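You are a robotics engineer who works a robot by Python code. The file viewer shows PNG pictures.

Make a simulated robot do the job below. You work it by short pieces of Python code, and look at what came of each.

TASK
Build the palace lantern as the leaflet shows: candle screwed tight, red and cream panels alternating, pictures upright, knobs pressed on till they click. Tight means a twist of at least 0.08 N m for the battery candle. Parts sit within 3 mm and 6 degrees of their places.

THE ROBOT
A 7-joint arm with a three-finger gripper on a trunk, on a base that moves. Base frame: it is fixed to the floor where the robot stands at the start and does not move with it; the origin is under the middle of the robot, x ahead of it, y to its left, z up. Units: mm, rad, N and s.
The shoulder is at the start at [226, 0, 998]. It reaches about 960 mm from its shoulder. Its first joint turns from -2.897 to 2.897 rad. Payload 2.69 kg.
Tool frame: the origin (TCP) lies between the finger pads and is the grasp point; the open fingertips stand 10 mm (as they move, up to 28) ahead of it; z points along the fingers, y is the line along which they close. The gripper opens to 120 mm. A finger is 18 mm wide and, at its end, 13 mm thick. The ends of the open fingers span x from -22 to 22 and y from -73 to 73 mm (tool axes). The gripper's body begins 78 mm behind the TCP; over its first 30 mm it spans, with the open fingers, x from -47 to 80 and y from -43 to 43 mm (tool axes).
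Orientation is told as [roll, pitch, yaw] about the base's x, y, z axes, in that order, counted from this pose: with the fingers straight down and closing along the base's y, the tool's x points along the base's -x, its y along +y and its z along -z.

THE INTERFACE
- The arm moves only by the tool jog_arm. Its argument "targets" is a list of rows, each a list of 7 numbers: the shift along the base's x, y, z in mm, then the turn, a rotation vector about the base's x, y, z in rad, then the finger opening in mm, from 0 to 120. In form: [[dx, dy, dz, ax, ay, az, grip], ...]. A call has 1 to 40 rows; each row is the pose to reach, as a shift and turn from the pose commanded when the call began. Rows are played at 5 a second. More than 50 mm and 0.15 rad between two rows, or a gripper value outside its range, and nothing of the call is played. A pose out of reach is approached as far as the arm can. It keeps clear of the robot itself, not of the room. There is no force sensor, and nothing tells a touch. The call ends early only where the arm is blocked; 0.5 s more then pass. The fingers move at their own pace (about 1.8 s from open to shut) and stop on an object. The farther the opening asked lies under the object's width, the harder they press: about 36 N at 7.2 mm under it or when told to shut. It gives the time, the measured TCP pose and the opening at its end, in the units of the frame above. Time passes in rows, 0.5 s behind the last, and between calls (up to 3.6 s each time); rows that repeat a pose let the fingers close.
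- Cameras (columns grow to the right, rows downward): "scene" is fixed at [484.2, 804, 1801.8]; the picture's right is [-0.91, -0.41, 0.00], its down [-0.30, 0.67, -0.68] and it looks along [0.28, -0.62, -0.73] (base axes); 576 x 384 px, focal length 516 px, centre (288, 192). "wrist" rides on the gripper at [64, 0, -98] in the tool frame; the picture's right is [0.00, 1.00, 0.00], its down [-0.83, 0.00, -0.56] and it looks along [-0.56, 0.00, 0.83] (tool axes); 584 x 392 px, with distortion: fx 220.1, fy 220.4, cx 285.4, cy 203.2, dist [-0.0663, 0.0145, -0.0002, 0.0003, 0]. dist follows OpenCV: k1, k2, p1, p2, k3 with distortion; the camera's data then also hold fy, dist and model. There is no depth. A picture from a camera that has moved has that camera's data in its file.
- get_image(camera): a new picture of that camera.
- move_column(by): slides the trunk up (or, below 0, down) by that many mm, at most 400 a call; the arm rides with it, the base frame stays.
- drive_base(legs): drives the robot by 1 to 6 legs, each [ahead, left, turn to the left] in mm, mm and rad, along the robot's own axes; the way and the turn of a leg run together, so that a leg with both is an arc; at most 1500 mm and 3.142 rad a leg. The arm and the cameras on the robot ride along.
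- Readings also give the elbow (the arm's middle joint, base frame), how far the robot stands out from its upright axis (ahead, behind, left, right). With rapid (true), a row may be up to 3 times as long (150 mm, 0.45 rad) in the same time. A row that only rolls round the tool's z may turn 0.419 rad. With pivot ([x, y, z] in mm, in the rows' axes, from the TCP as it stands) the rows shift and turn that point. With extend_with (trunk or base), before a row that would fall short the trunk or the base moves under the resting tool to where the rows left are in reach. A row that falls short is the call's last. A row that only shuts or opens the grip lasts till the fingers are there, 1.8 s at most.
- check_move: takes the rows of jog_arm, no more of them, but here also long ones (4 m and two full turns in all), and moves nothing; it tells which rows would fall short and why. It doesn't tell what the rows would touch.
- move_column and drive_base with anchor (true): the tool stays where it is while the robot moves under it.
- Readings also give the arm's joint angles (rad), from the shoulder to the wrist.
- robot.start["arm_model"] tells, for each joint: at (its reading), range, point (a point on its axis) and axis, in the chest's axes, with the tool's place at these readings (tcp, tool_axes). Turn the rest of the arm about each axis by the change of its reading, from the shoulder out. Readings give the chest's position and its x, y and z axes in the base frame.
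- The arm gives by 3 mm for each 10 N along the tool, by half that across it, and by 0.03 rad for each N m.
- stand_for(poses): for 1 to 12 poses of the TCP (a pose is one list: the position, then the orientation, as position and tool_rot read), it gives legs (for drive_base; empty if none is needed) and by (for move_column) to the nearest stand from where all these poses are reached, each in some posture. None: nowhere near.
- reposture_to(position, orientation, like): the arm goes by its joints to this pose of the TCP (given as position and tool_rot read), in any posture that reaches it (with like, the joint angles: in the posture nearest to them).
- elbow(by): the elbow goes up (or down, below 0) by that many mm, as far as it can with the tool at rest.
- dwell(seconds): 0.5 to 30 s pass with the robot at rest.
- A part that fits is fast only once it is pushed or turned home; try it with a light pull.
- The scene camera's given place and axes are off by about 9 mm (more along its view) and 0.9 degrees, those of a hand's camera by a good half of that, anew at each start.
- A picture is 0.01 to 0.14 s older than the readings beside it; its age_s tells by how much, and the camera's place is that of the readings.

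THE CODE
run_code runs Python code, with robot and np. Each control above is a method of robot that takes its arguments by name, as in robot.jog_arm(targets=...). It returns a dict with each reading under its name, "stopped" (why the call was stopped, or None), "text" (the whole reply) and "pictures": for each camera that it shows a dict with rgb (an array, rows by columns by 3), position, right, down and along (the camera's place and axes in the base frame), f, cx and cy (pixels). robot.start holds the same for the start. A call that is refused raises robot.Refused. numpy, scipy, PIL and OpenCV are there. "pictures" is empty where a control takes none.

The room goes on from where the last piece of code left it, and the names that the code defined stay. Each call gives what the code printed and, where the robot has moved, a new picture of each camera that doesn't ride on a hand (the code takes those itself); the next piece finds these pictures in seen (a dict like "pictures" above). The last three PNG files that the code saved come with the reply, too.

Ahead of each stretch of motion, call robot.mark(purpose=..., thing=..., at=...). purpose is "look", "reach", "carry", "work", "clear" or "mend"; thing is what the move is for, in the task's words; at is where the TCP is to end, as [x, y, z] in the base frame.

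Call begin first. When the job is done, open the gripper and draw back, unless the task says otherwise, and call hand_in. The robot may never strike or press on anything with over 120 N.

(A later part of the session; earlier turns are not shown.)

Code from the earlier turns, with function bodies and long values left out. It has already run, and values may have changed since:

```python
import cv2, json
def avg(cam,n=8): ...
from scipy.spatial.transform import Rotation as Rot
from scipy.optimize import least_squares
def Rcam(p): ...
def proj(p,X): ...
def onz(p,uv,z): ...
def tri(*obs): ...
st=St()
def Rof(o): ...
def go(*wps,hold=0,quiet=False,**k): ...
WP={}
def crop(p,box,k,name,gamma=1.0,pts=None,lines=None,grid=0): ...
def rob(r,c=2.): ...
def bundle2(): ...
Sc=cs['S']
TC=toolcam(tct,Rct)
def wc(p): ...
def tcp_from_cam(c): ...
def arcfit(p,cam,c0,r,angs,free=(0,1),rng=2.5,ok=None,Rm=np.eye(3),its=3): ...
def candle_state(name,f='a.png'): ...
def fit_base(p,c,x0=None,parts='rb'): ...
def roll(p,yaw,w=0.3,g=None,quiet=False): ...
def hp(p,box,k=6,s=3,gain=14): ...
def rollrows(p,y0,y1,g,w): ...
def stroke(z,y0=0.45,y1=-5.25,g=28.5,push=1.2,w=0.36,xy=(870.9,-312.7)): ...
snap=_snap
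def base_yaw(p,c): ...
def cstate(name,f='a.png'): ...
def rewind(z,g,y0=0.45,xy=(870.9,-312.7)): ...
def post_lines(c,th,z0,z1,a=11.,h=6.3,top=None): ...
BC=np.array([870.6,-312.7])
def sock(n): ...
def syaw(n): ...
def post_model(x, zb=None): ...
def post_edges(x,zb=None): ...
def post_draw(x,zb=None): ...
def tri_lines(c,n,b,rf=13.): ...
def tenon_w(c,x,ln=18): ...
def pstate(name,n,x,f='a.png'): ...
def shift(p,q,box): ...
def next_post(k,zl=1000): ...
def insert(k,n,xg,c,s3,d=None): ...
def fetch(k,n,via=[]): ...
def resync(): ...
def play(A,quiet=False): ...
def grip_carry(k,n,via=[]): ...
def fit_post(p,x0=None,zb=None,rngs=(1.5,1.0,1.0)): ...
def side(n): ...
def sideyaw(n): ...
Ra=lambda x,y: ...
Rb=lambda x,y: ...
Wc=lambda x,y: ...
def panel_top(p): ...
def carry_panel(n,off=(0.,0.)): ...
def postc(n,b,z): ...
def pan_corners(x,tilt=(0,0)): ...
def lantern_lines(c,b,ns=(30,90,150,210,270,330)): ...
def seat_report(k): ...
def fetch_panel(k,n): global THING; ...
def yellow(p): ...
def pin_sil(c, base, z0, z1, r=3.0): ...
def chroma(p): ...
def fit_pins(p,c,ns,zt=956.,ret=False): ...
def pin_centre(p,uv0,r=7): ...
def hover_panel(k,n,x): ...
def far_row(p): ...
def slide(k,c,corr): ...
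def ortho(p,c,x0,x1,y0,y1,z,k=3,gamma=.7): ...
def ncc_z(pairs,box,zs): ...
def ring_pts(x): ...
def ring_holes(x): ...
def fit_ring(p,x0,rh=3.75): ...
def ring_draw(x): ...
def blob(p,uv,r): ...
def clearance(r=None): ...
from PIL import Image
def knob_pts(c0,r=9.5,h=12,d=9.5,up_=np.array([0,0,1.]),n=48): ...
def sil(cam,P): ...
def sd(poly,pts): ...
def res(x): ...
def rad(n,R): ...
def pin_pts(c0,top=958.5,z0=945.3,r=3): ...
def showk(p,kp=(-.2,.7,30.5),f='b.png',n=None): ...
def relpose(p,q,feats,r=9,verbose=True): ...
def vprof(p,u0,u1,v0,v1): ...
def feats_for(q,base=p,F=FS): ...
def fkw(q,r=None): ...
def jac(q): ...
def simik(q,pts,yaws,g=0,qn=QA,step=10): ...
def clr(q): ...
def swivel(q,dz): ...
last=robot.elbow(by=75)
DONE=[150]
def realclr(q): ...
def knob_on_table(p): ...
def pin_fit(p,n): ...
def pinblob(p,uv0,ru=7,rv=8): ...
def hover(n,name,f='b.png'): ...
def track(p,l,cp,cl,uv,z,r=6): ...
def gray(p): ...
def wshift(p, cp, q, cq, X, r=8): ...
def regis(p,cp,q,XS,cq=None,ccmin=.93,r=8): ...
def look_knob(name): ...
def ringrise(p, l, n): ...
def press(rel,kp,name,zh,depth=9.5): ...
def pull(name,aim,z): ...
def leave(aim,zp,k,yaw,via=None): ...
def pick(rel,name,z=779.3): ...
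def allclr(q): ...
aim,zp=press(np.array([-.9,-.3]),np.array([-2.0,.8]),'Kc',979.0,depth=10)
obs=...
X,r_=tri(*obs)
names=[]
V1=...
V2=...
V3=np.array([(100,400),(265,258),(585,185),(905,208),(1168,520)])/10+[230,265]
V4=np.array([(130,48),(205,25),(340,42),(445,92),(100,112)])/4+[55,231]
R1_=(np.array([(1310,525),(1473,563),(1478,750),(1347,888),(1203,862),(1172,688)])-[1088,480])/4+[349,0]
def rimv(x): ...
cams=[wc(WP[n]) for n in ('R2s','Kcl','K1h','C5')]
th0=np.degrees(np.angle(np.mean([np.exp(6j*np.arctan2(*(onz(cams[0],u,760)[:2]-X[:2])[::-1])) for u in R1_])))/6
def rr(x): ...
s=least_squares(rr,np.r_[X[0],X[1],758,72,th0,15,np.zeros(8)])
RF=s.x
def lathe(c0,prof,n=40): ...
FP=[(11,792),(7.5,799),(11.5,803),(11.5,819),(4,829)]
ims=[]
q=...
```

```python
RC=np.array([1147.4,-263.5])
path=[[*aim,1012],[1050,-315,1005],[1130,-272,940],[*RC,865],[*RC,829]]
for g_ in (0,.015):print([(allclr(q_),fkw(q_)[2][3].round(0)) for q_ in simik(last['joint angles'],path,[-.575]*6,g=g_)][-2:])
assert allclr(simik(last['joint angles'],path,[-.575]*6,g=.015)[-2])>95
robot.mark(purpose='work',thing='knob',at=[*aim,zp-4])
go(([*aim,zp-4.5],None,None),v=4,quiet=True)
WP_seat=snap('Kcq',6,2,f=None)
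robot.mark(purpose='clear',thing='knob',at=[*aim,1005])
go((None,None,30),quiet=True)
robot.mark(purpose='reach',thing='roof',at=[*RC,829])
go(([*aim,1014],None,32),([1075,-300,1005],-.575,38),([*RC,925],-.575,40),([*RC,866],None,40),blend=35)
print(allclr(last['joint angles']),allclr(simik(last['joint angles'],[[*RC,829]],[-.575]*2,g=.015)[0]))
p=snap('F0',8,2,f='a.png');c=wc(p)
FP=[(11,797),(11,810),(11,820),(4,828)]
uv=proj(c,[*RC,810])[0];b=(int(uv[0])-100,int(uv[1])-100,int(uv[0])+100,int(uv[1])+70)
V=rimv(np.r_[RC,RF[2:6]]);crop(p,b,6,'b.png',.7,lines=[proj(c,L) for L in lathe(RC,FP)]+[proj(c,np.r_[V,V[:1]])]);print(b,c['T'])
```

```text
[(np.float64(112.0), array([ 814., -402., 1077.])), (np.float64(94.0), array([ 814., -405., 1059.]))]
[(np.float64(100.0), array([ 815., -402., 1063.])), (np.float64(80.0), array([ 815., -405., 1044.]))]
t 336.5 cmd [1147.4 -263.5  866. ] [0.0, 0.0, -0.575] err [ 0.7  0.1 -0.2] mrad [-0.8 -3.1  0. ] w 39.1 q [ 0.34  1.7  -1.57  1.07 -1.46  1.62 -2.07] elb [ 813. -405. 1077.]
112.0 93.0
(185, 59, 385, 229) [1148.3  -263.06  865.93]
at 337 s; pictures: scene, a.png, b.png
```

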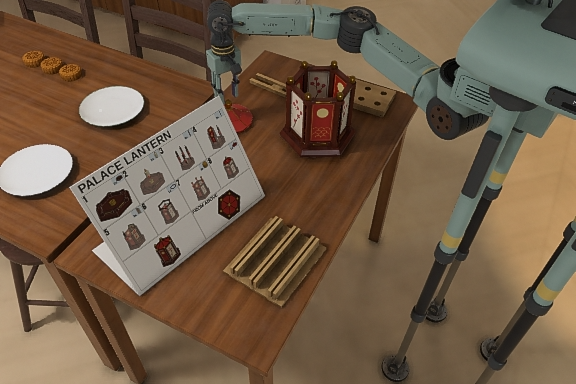

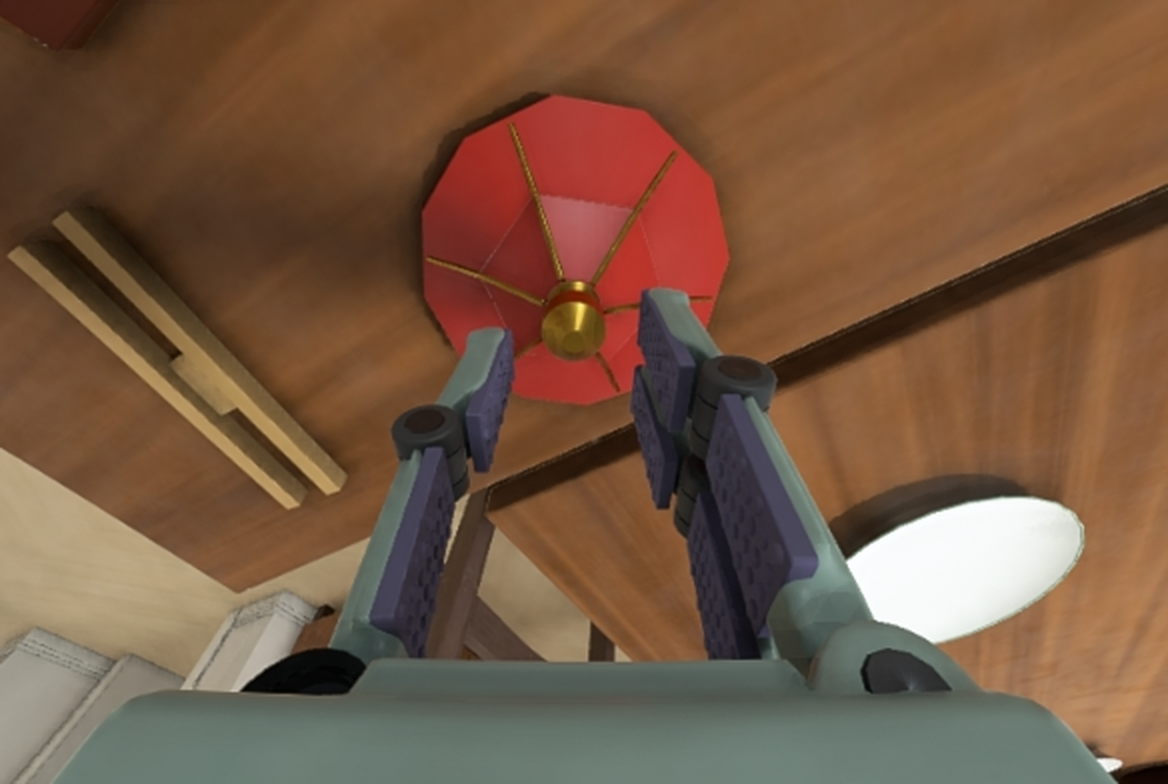

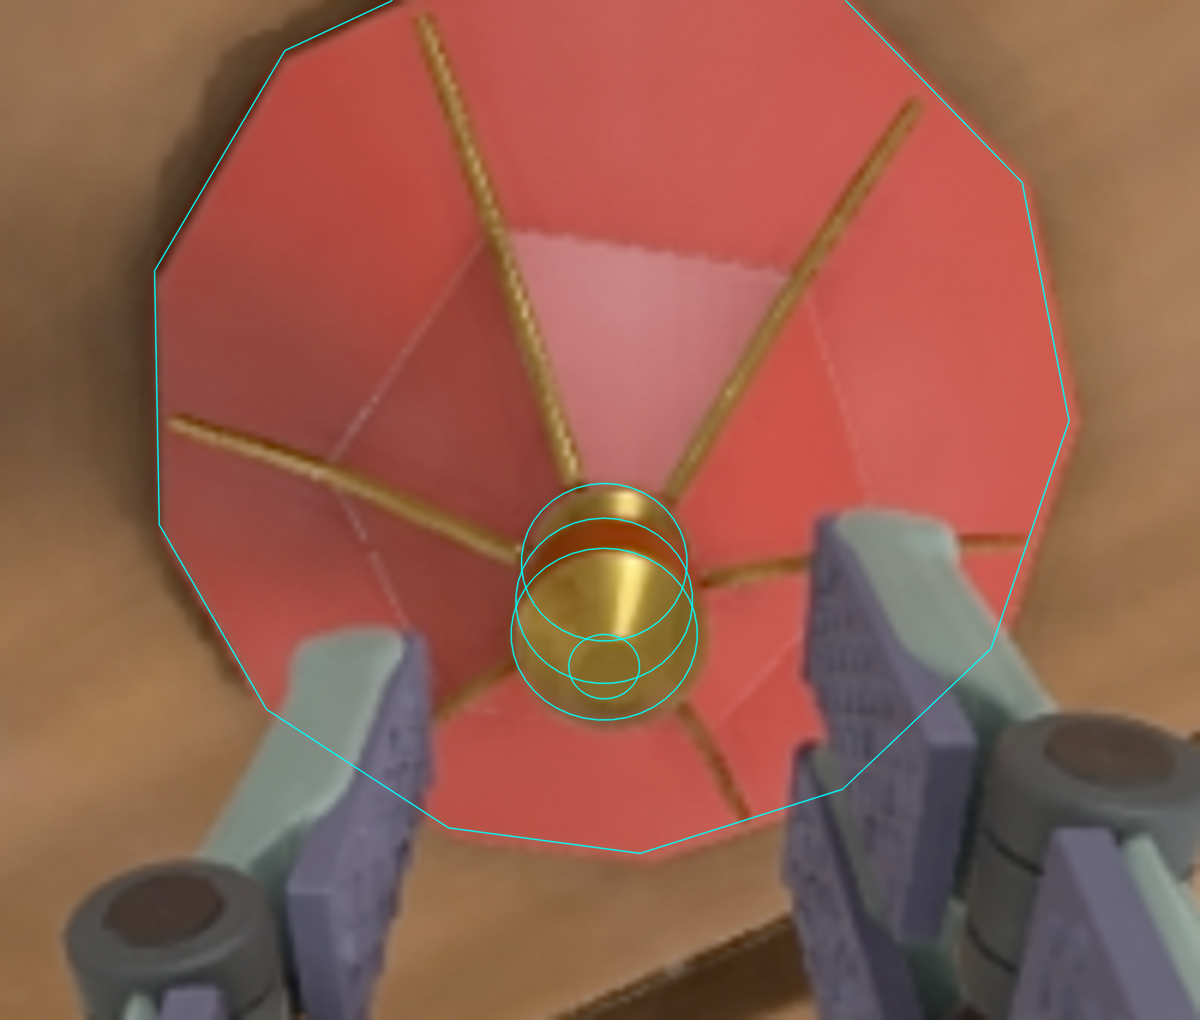

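```python
def elbowgap(q,r=52,h=58):
    P=fkw(q)[2];qq=np.array(q,float);qq[3]+=1e-3;ax=Rot.from_matrix(fkw(qq)[1]@fkw(q)[1].T).as_rotvec();ax/=np.linalg.norm(ax);out=[]
    for n in range(30,360,60):
        d=np.r_[sock(n)[:2],967]-P[3];a=abs(d@ax);rr_=np.linalg.norm(d-(d@ax)*ax);out.append(np.hypot(max(a-h,0),max(rr_-r,0)))
    return round(min(out)),ax,P[3]
qn=last['joint angles'];qb=simik(qn,[[*RC,829]],[-.575]*2,g=.015)[0];print(elbowgap(qn)[0],elbowgap(qb)[0])
_,ax,E=elbowgap(qn);e1=np.cross(ax,[1,0,0]);e1/=np.linalg.norm(e1);e2=np.cross(ax,e1);a=np.linspace(0,2*np.pi,40)
s=avg('scene',8);crop(s,(270,0,450,150),6,'a.png',.7,lines=[proj(Sc,E+ax*h+52*(np.outer(np.cos(a),e1)+np.outer(np.sin(a),e2))) for h in (-58,58)])
def isred(c): return np.ones(len(c),bool)
def fit_rim(p,x0,free=(0,1,4),cam=None,Rm=None,sel=None):
    # x: cx,cy,z,R,theta,delta ; edges of the red rim
    cam=cam or TC;x=np.array(x0,float);f=p['rgb'].astype(float)
    red=cv2.GaussianBlur(((f[...,0]-f[...,1])/(f[...,0]+f[...,1]+10)).astype(np.float32),(0,0),.6)
    def pts(x):
        V=rimv(x);W=np.roll(V,-1,0);t=np.linspace(.15,.85,6)[None,:,None];return (V[:,None]*(1-t)+W[:,None]*t).reshape(-1,3),np.repeat(W-V,6,0)
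    for it in range(4):
        P,T=pts(x);uv=proj(cam,P);t=proj(cam,P+T*.01)-uv;t/=np.linalg.norm(t,axis=1)[:,None];n=np.c_[-t[:,1],t[:,0]]
        n*=np.sign(((uv-proj(cam,[x[:3]]))*n).sum(1))[:,None];rng=5 if it==0 else 2.5;ss=np.arange(-rng,rng+.01,.125)
        S=(uv[:,None]+n[:,None]*ss[None,:,None]-.5).astype(np.float32)
        G=np.stack([cv2.remap(f[...,k].astype(np.float32),S[...,0],S[...,1],cv2.INTER_CUBIC) for k in range(3)],-1)
        v=G[...,0]-G[...,1];g=v[:,:-8]-v[:,8:];i=g.argmax(1);off=ss[4:-4][i]
        inner=G[:,2];good=(g.max(1)>8)&(inner[:,0]>1.8*inner[:,1])&(G[:,-2,0]>G[:,-2,2]+5)&(i>0)&(i<g.shape[1]-1)
        e=uv+n*off[:,None]
        def r_(y):
            z=x.copy();z[list(free)]=y;return ((proj(cam,pts(z)[0])-e)*n).sum(1)[good]
        s=least_squares(r_,x[list(free)],loss='cauchy',f_scale=.3);x[list(free)]=s.x
    return x,good.sum(),np.median(np.abs(s.fun)).round(2)
xw,n_,m_=fit_rim(p,np.r_[RC,RF[2:6]],(0,1,3,4,5),cam=c);print(xw.round(2),n_,m_)
print('tool frame',c['RT'].T@(xw[:3]-c['T']))
V=rimv(xw);crop(p,(185,35,385,215),6,'b.png',.7,lines=[proj(c,L) for L in lathe(xw[:2],FP)]+[proj(c,np.r_[V,V[:1]])]);
```

```text
49 31
[1148.72 -263.38  757.09   73.66  -11.17   15.6 ] 59 0.12
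tool frame [ -0.41  -0.17 108.84]
at 337 s; pictures: a.png, b.png
```

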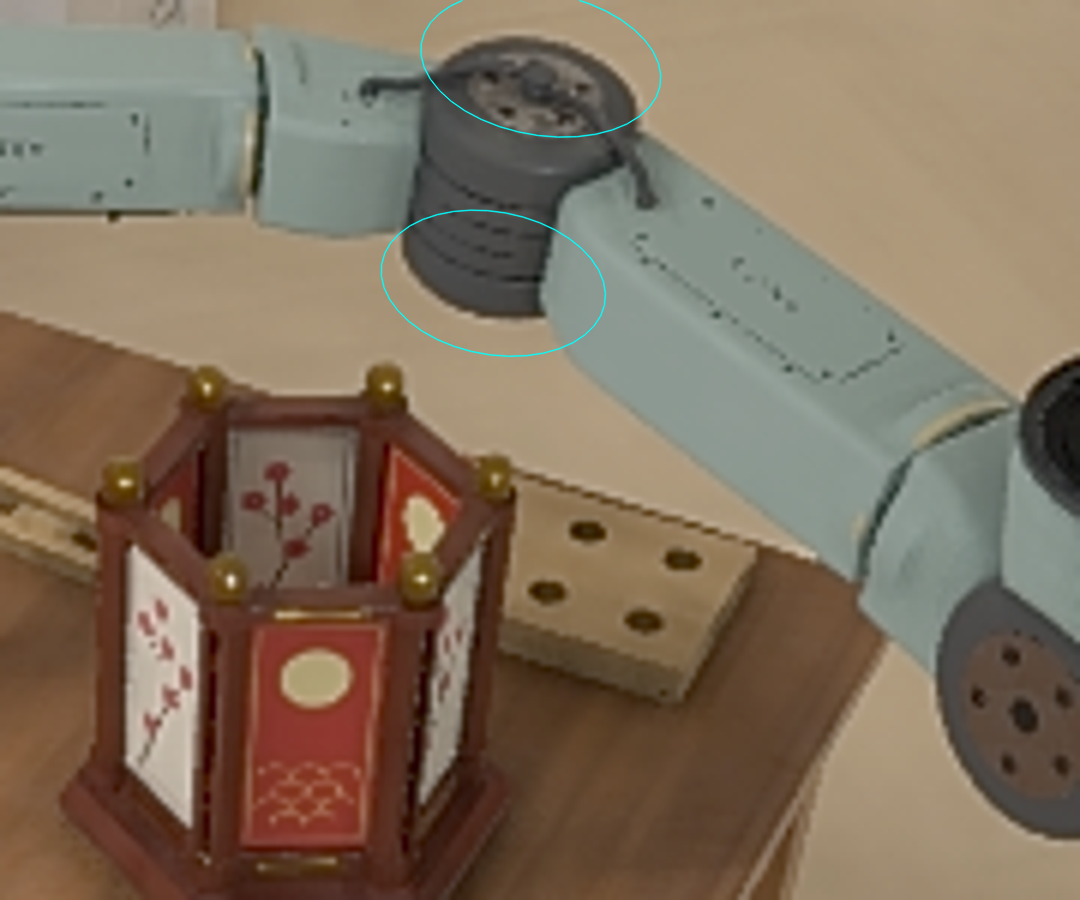

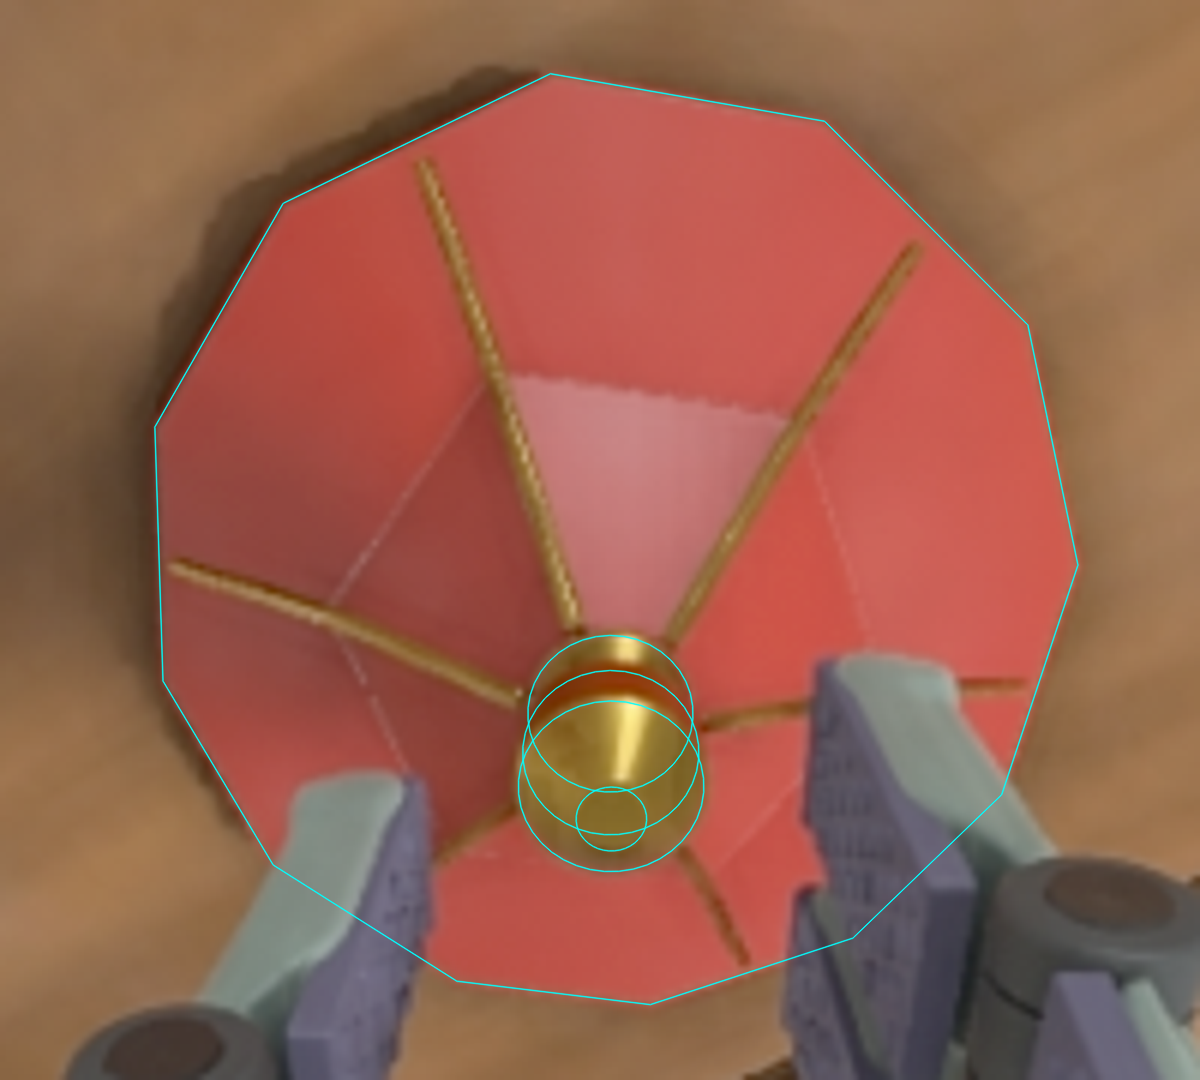

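```python
aim=st.p[:2]+(Rof(st.o)@[1.4,-.7,0])[:2]
go(([*aim,832],None,34),v=30);print(elbowgap(last['joint angles'])[0])
go((None,None,0),hold=2)
p=snap('F1',8,2,f=None);cg=wc(p);assert 18<last['width']<26
xg,n_,m_=fit_rim(p,xw,(0,1,4),cam=cg);print('gripped',xg.round(2),n_,m_,'tool',(cg['RT'].T@(xg[:3]-cg['T'])).round(2),cg['T'])
YF=-.575+np.radians(26.8-60-xg[4]);print('yaw',YF)
robot.mark(purpose='carry',thing='roof',at=[*BC,1022])
go(([*aim,905],None,None),([1085,-276,1080],-.575+(YF+.575)*.45,None),([*(BC+[1.3,-1.2]),1068],YF,None),blend=50,v=40)
p=snap('F2',8,2,f='a.png');c=wc(p);print(c['T'])
print('roof moved in hand',shift(WP['F1'],p,(230,90,345,135)).round(2),shift(WP['F1'],p,(275,160,300,200)).round(2))
```

```text
t 337.5 cmd [1145.84 -263.33  832.  ] [0.0, 0.0, -0.575] err [-0.94  0.33  0.5 ] mrad [ 0.3 -1.4  0. ] w 34.4 q [ 0.35  1.65 -1.6   1.1  -1.49  1.58 -2.06] elb [ 814. -406. 1060.]
34
t 339.1 cmd [1145.84 -263.33  832.  ] [0.0, 0.0, -0.575] err [-0.84  0.33  0.5 ] mrad [ 2.3 -3.9  2. ] w 21.8 q [ 0.35  1.65 -1.6   1.1  -1.49  1.58 -2.06] elb [ 814. -406. 1060.]
gripped [1147.61 -263.19  757.09   73.66  -11.48   15.6 ] 57 0.14 tool [-1.81  0.29 75.46] [1145.75 -262.59  832.55]
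yaw -0.9540922939741072
t 342.1 cmd [ 871.9 -313.9 1068. ] [0.0, 0.0, -0.954] err [ 0.8 -1.6  0.6] mrad [ 5.6 -0.9  2.1] w 21.8 q [ 1.05  1.97 -1.08  1.92 -1.    1.84 -1.39] elb [ 614. -539. 1188.]
[ 872.22 -315.3  1068.59]
roof moved in hand [-0.45 -0.4   0.88] [-2.43 -0.44  0.94]
at 342 s; pictures: scene, a.png
```

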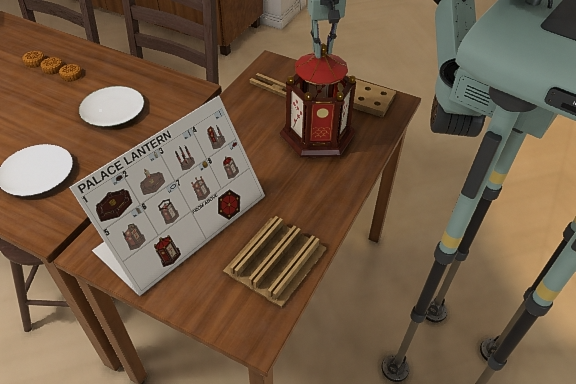

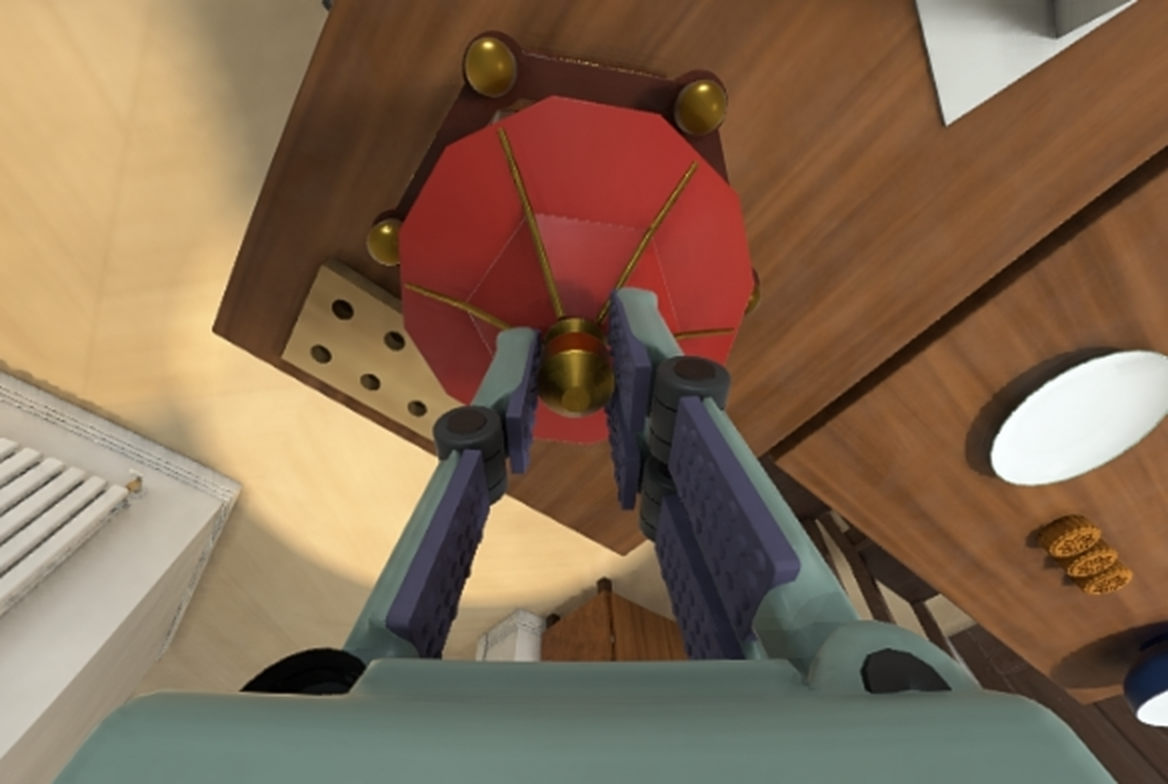

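```python
def roof_now(p,c,z=None):
    X0=c['T']+c['RT']@[-1.81,.29,75.46];th=xg[4]+np.degrees(p['cmd'][1][2]+.575)
    return fit_rim(p,np.r_[X0,73.66,th,15.6],(0,1,4),cam=c)
xr,n_,m_=roof_now(p,c);print('roof',xr.round(2),n_,m_,'tool',(c['RT'].T@(xr[:3]-c['T'])).round(2))
def ring_outline(cx,cy,th,z=945.3,w=8,rb=13):
    L=[];a=np.linspace(0,2*np.pi,60)
    for k in range(6):
        t=np.radians(th+60*k);t2=t+np.pi/3;A=np.array([cx+85*np.cos(t),cy+85*np.sin(t)]);B=np.array([cx+85*np.cos(t2),cy+85*np.sin(t2)]);n=np.array([np.cos(t+np.pi/6),np.sin(t+np.pi/6)])
        L.append(np.c_[A[0]+rb*np.cos(a),A[1]+rb*np.sin(a),z+0*a])
        for s_ in (w,-w):L.append(np.c_[np.linspace(A,B,12)[2:-2]+n*s_,np.full(8,z)])
    return L
V=rimv(xr)
L=[proj(c,l_) for l_ in ring_outline(*BC,26.8)]+[proj(c,np.r_[V,V[:1]])]+[sil(c,knob_pts([*sock(n)[:2],946.5],9.4,9.5,9.4)) for n in (150,210,270,90)]
b=(175,5,390,165);Image.fromarray(crop(p,b,7,None,.55,lines=L)).save('a.png');crop(p,b,7,'b.png',.55);
```

```text
roof [ 873.64 -316.08  993.13   73.66  -32.96   15.6 ] 55 0.1 tool [-1.69  0.4  75.46]
at 342 s; pictures: a.png, b.png
```

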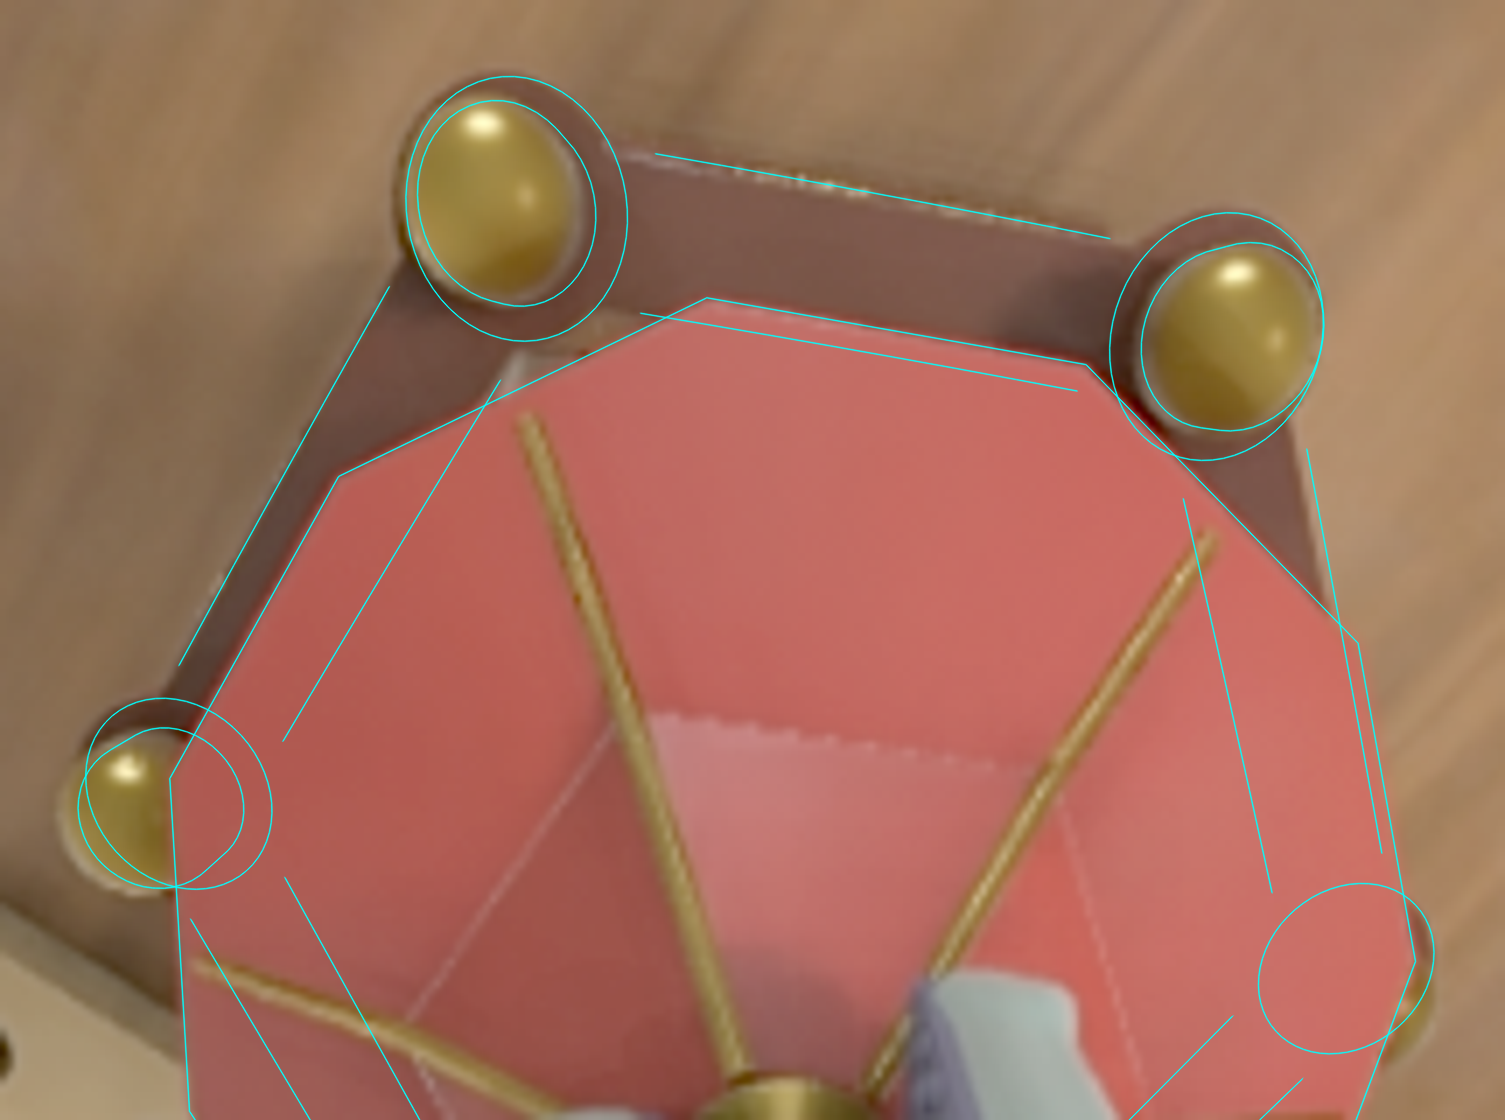

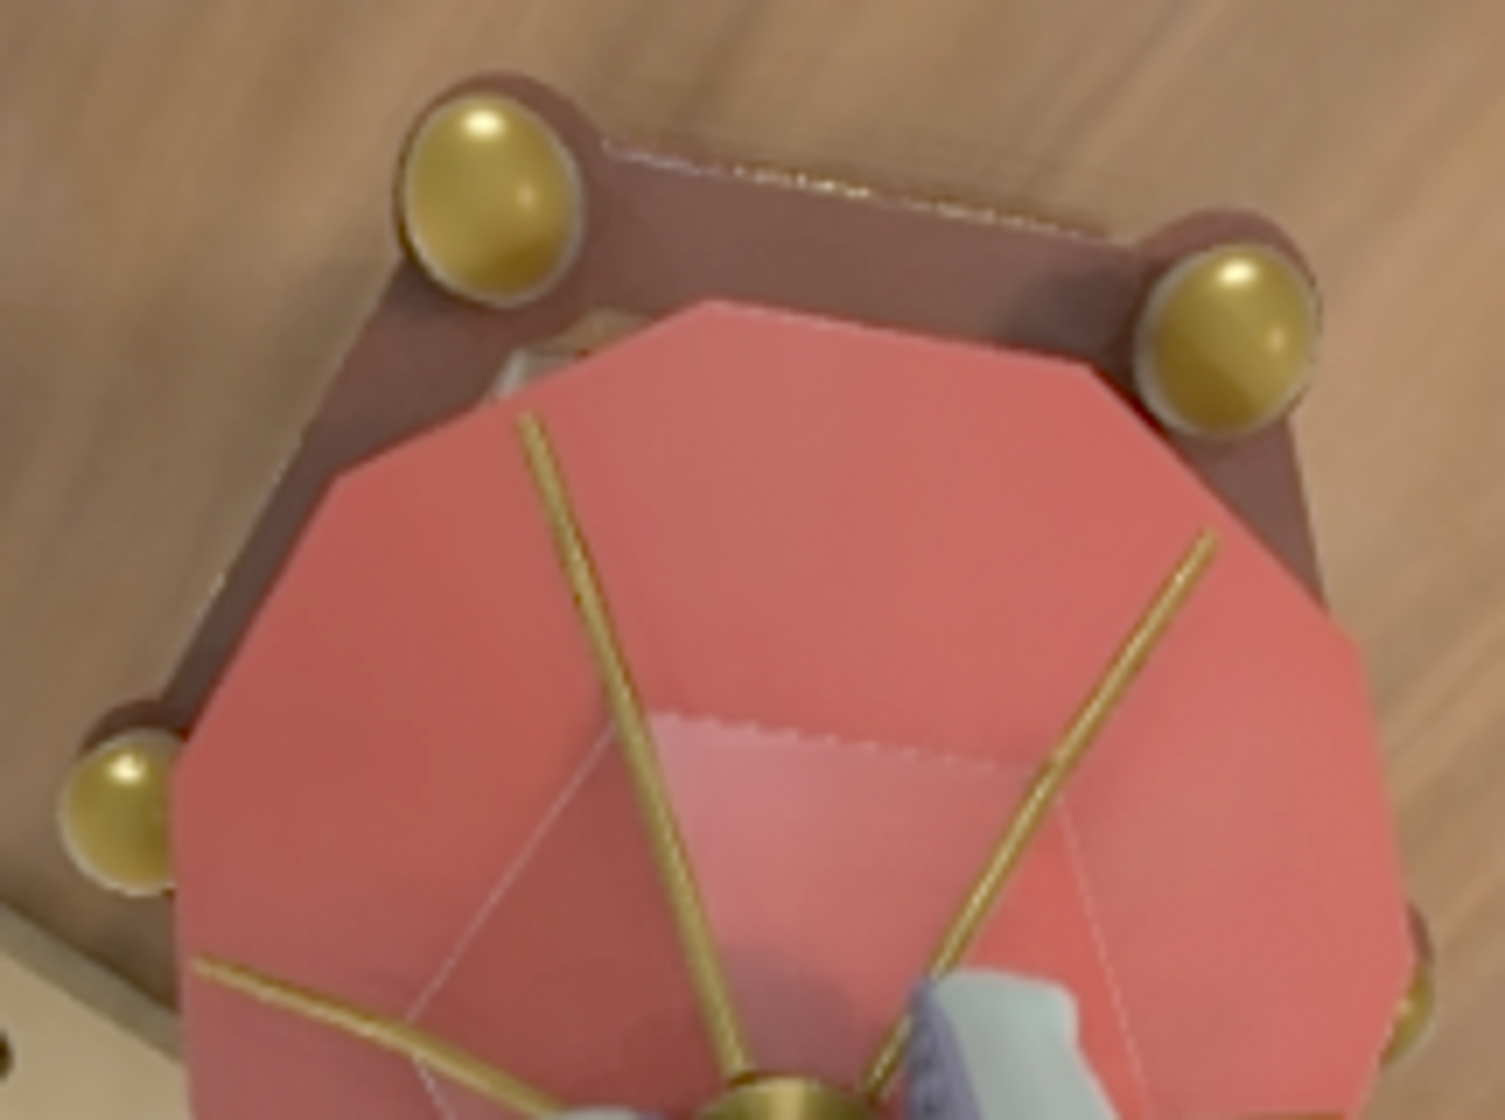

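```python
def ring_sd(Pw,cx,cy,th):
    d=np.full(len(Pw),1e9)
    for k in range(6):
        t=np.radians(th+60*k);t2=t+np.pi/3;A=np.array([cx+85*np.cos(t),cy+85*np.sin(t)]);B=np.array([cx+85*np.cos(t2),cy+85*np.sin(t2)])
        d=np.minimum(d,np.linalg.norm(Pw-A,axis=1)-13);u=np.clip((Pw-A)@(B-A)/((B-A)@(B-A)),0,1);d=np.minimum(d,np.linalg.norm(Pw-A-u[:,None]*(B-A),axis=1)-8)
    return d
UV=np.array([(495,70),(435,95),(398,165),(395,230),(560,92),(598,138),(1230,208),(1170,222),(1295,238),(1320,310),(150,698),(105,714),(82,745),(1418,910),(1433,960),(660,160),(900,202),(1100,240),(390,285),(300,440),(185,660),(1295,450),(1318,580),(630,312)])/7+[175,5]
for zf in (None,945.3):
    def f(x):
        Pw=np.array([onz(c,u,zf or x[3])[:2] for u in UV]);return np.r_[ring_sd(Pw,*x[:3]),(x[3]-945.3)*.01]
    s=least_squares(f,[*BC,26.8,945.3]);print(s.x.round(2),np.sqrt((s.fun**2).mean()).round(2))
RG=s.x;print('correction',RG[:2]-xr[:2],RG[2]-60-xr[4])
```

```text
[ 869.87 -313.07   26.97  945.52] 0.51
[ 869.86 -313.04   26.99  945.3 ] 0.51
correction [-3.79  3.04] -0.05786020162398131
at 342 s; pictures: none, as the robot has not moved
```

```python
aim=st.p[:2]+[-3.79,3.04]+(Rof(st.o)@[0,-.4,0])[:2]
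go(([*aim,1058],None,None),([*aim,1036],None,None),v=12,blend=4)
p=snap('F3',8,2,f=None);c=wc(p);print(c['T'])
xr,n_,m_=roof_now(p,c);print('roof',xr.round(2),n_,m_,'tool',(c['RT'].T@(xr[:3]-c['T'])).round(2))
V=rimv(xr)
L=[proj(c,l_) for l_ in ring_outline(xr[0],xr[1],xr[4]+60)]+[proj(c,np.r_[V,V[:1]])]
b=(160,0,410,200);crop(p,b,6,'a.png',.55,lines=L);crop(p,b,6,'b.png',.55);
```

```text
t 343.3 cmd [ 867.78 -311.09 1036.  ] [0.0, 0.0, -0.954] err [1.42 0.09 0.3 ] mrad [5.2 1.3 2.1] w 21.8 q [ 1.07  1.93 -1.12  2.   -1.04  1.8  -1.36] elb [ 610. -547. 1173.]
[ 868.58 -310.82 1036.43]
roof [ 869.94 -311.57  960.96   73.66  -32.93   15.6 ] 55 0.13 tool [-1.74  0.41 75.46]
at 343 s; pictures: scene, a.png, b.png
```

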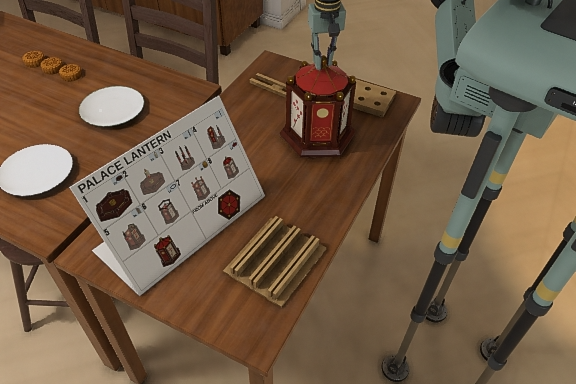

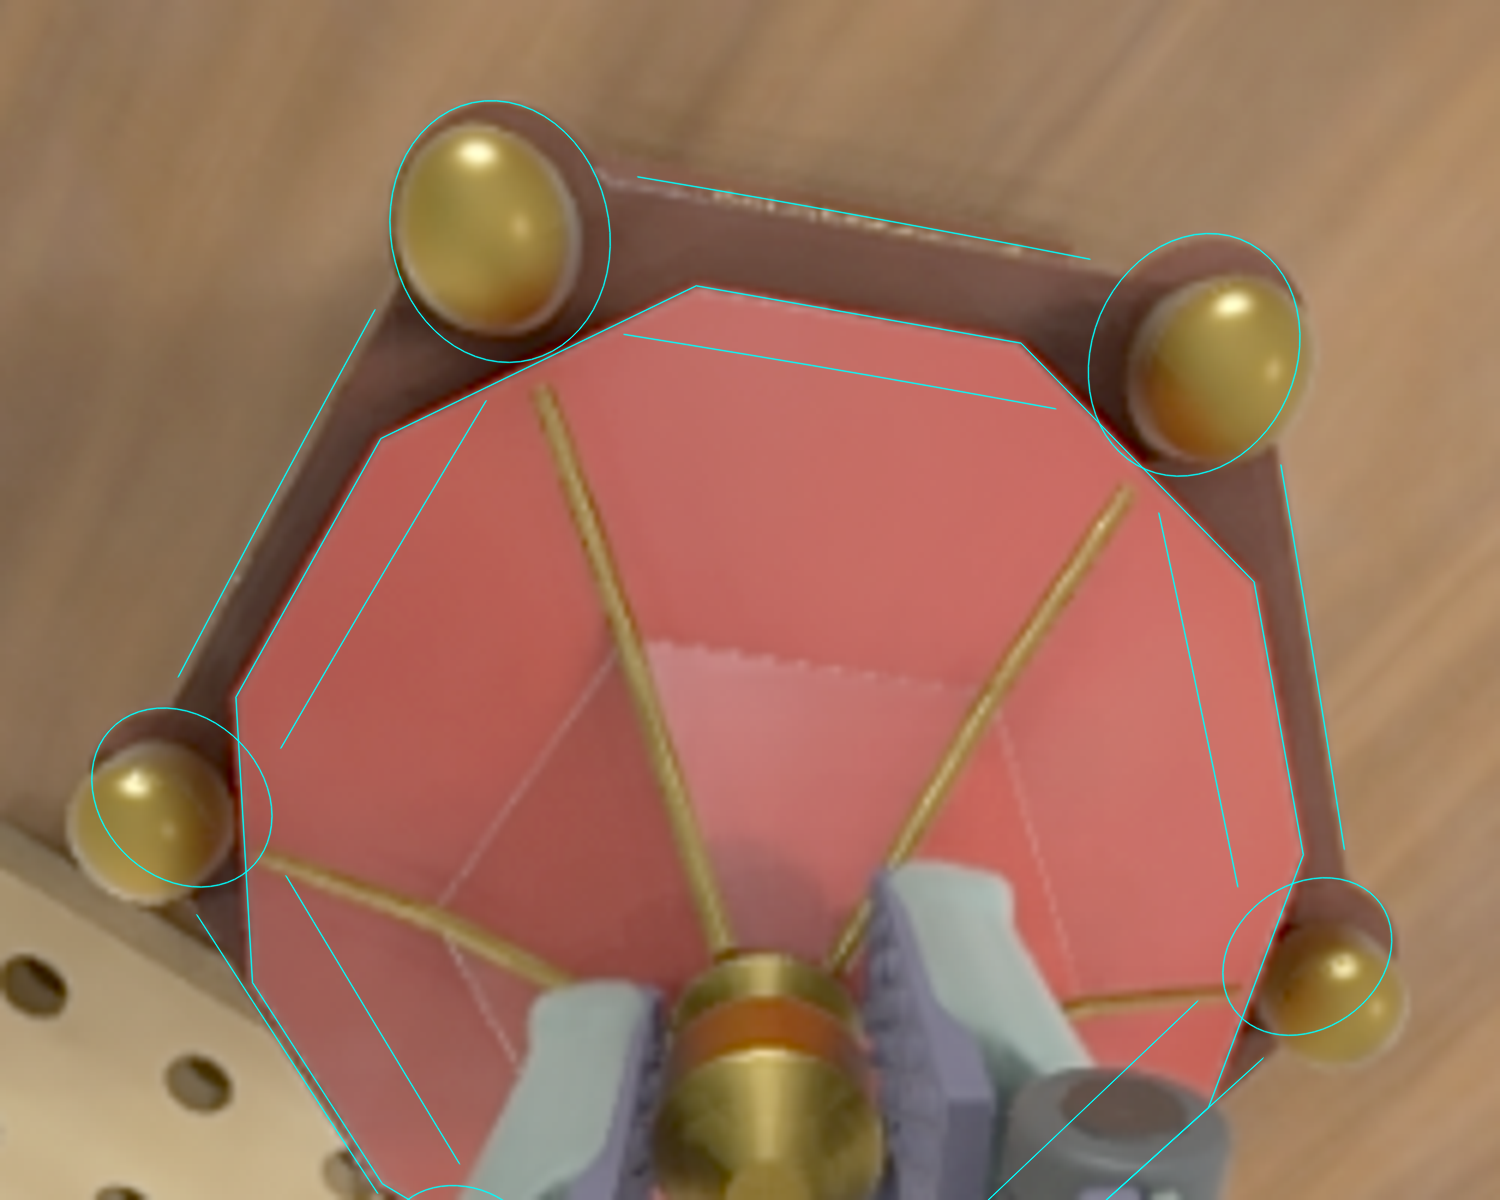

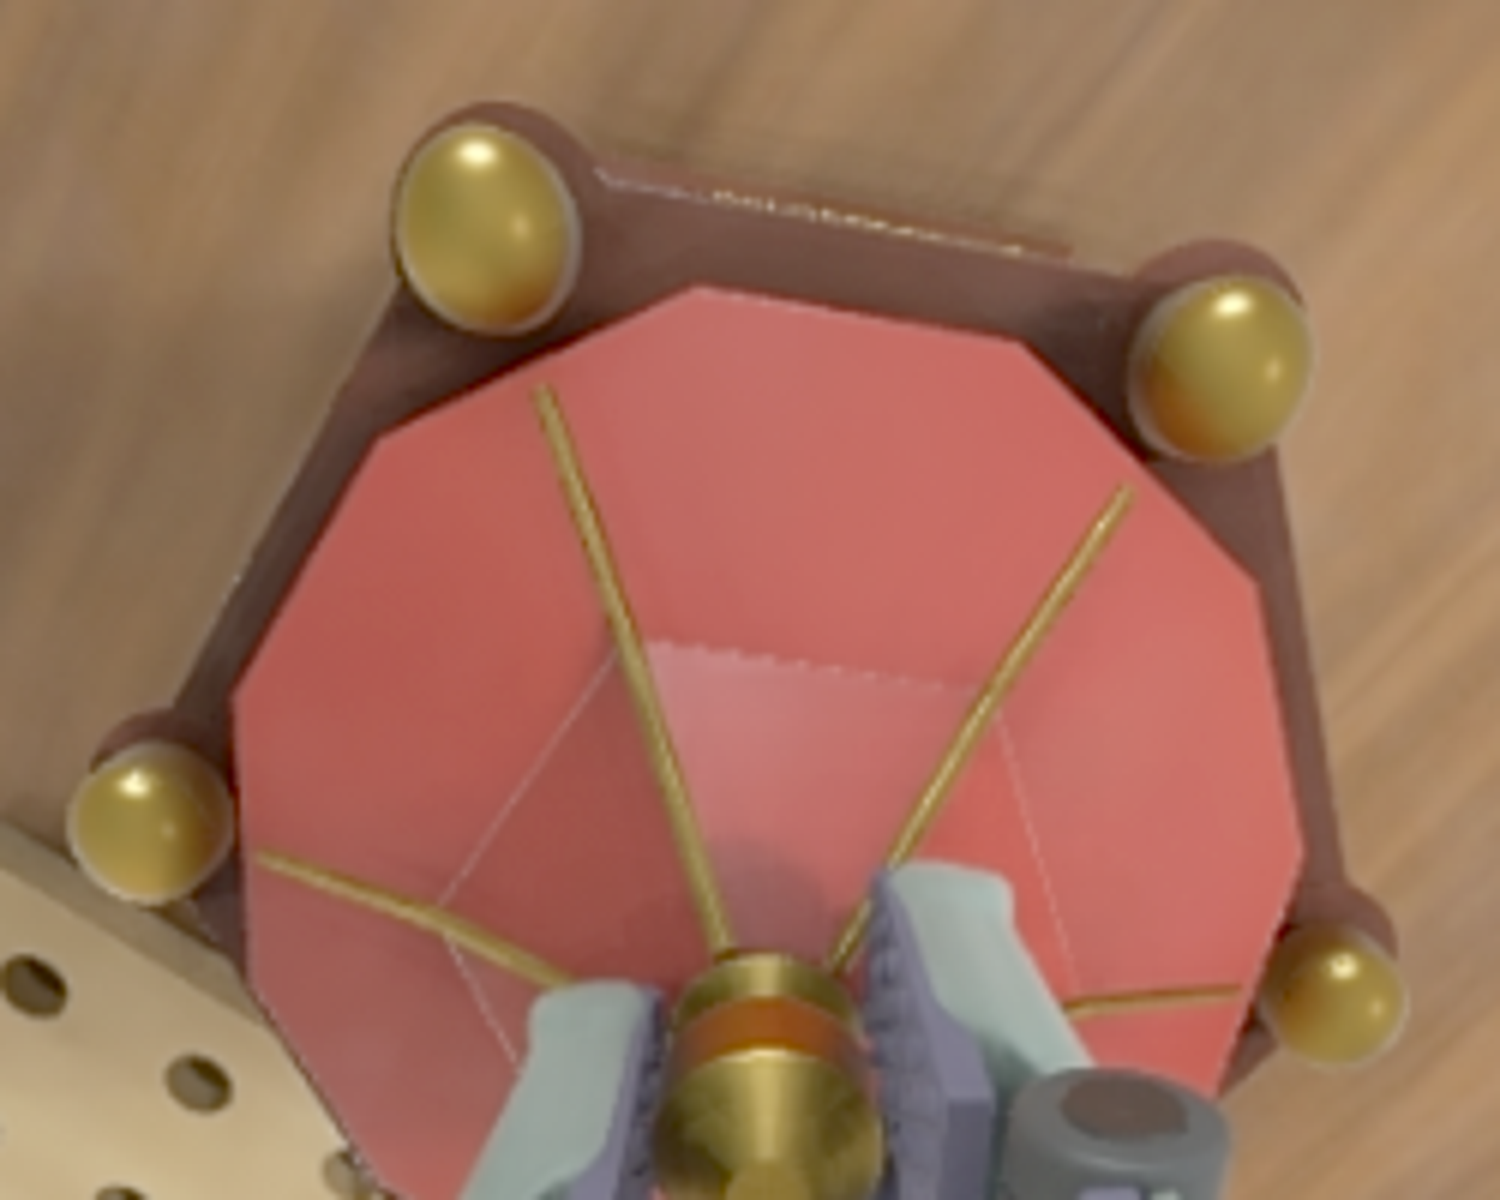

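```python
aim=st.p[:2]+(Rof(st.o)@[-.4,.2,0])[:2]
go(([*aim,1020],None,None),v=4,hold=1)
p=snap('F4',8,2,f='a.png');c=wc(p);print(c['T'])
xr,n_,m_=roof_now(p,c);print('roof',xr.round(2),n_,m_,'tool',(c['RT'].T@(xr[:3]-c['T'])).round(2))
V=rimv(xr)
L=[proj(c,l_) for l_ in ring_outline(xr[0],xr[1],xr[4]+60)]+[proj(c,np.r_[V,V[:1]])]
b=(150,0,420,215);crop(p,b,5.5,'b.png',.55,lines=L)
s=avg('scene',16);crop(s,(275,45,365,165),10,'c.png',.7);
```

```text
t 344.8 cmd [ 868.18 -311.3  1020.  ] [0.0, 0.0, -0.954] err [ 1.22 -0.1   2.2 ] mrad [4.4 0.7 2.1] w 21.8 q [ 1.07  1.91 -1.14  2.02 -1.06  1.78 -1.35] elb [ 611. -551. 1167.]
[ 869.31 -311.51 1022.37]
roof [ 870.64 -312.55  946.9    73.66  -32.93   15.6 ] 55 0.12 tool [-1.88  0.27 75.46]
at 345 s; pictures: scene, a.png, b.png, c.png
```

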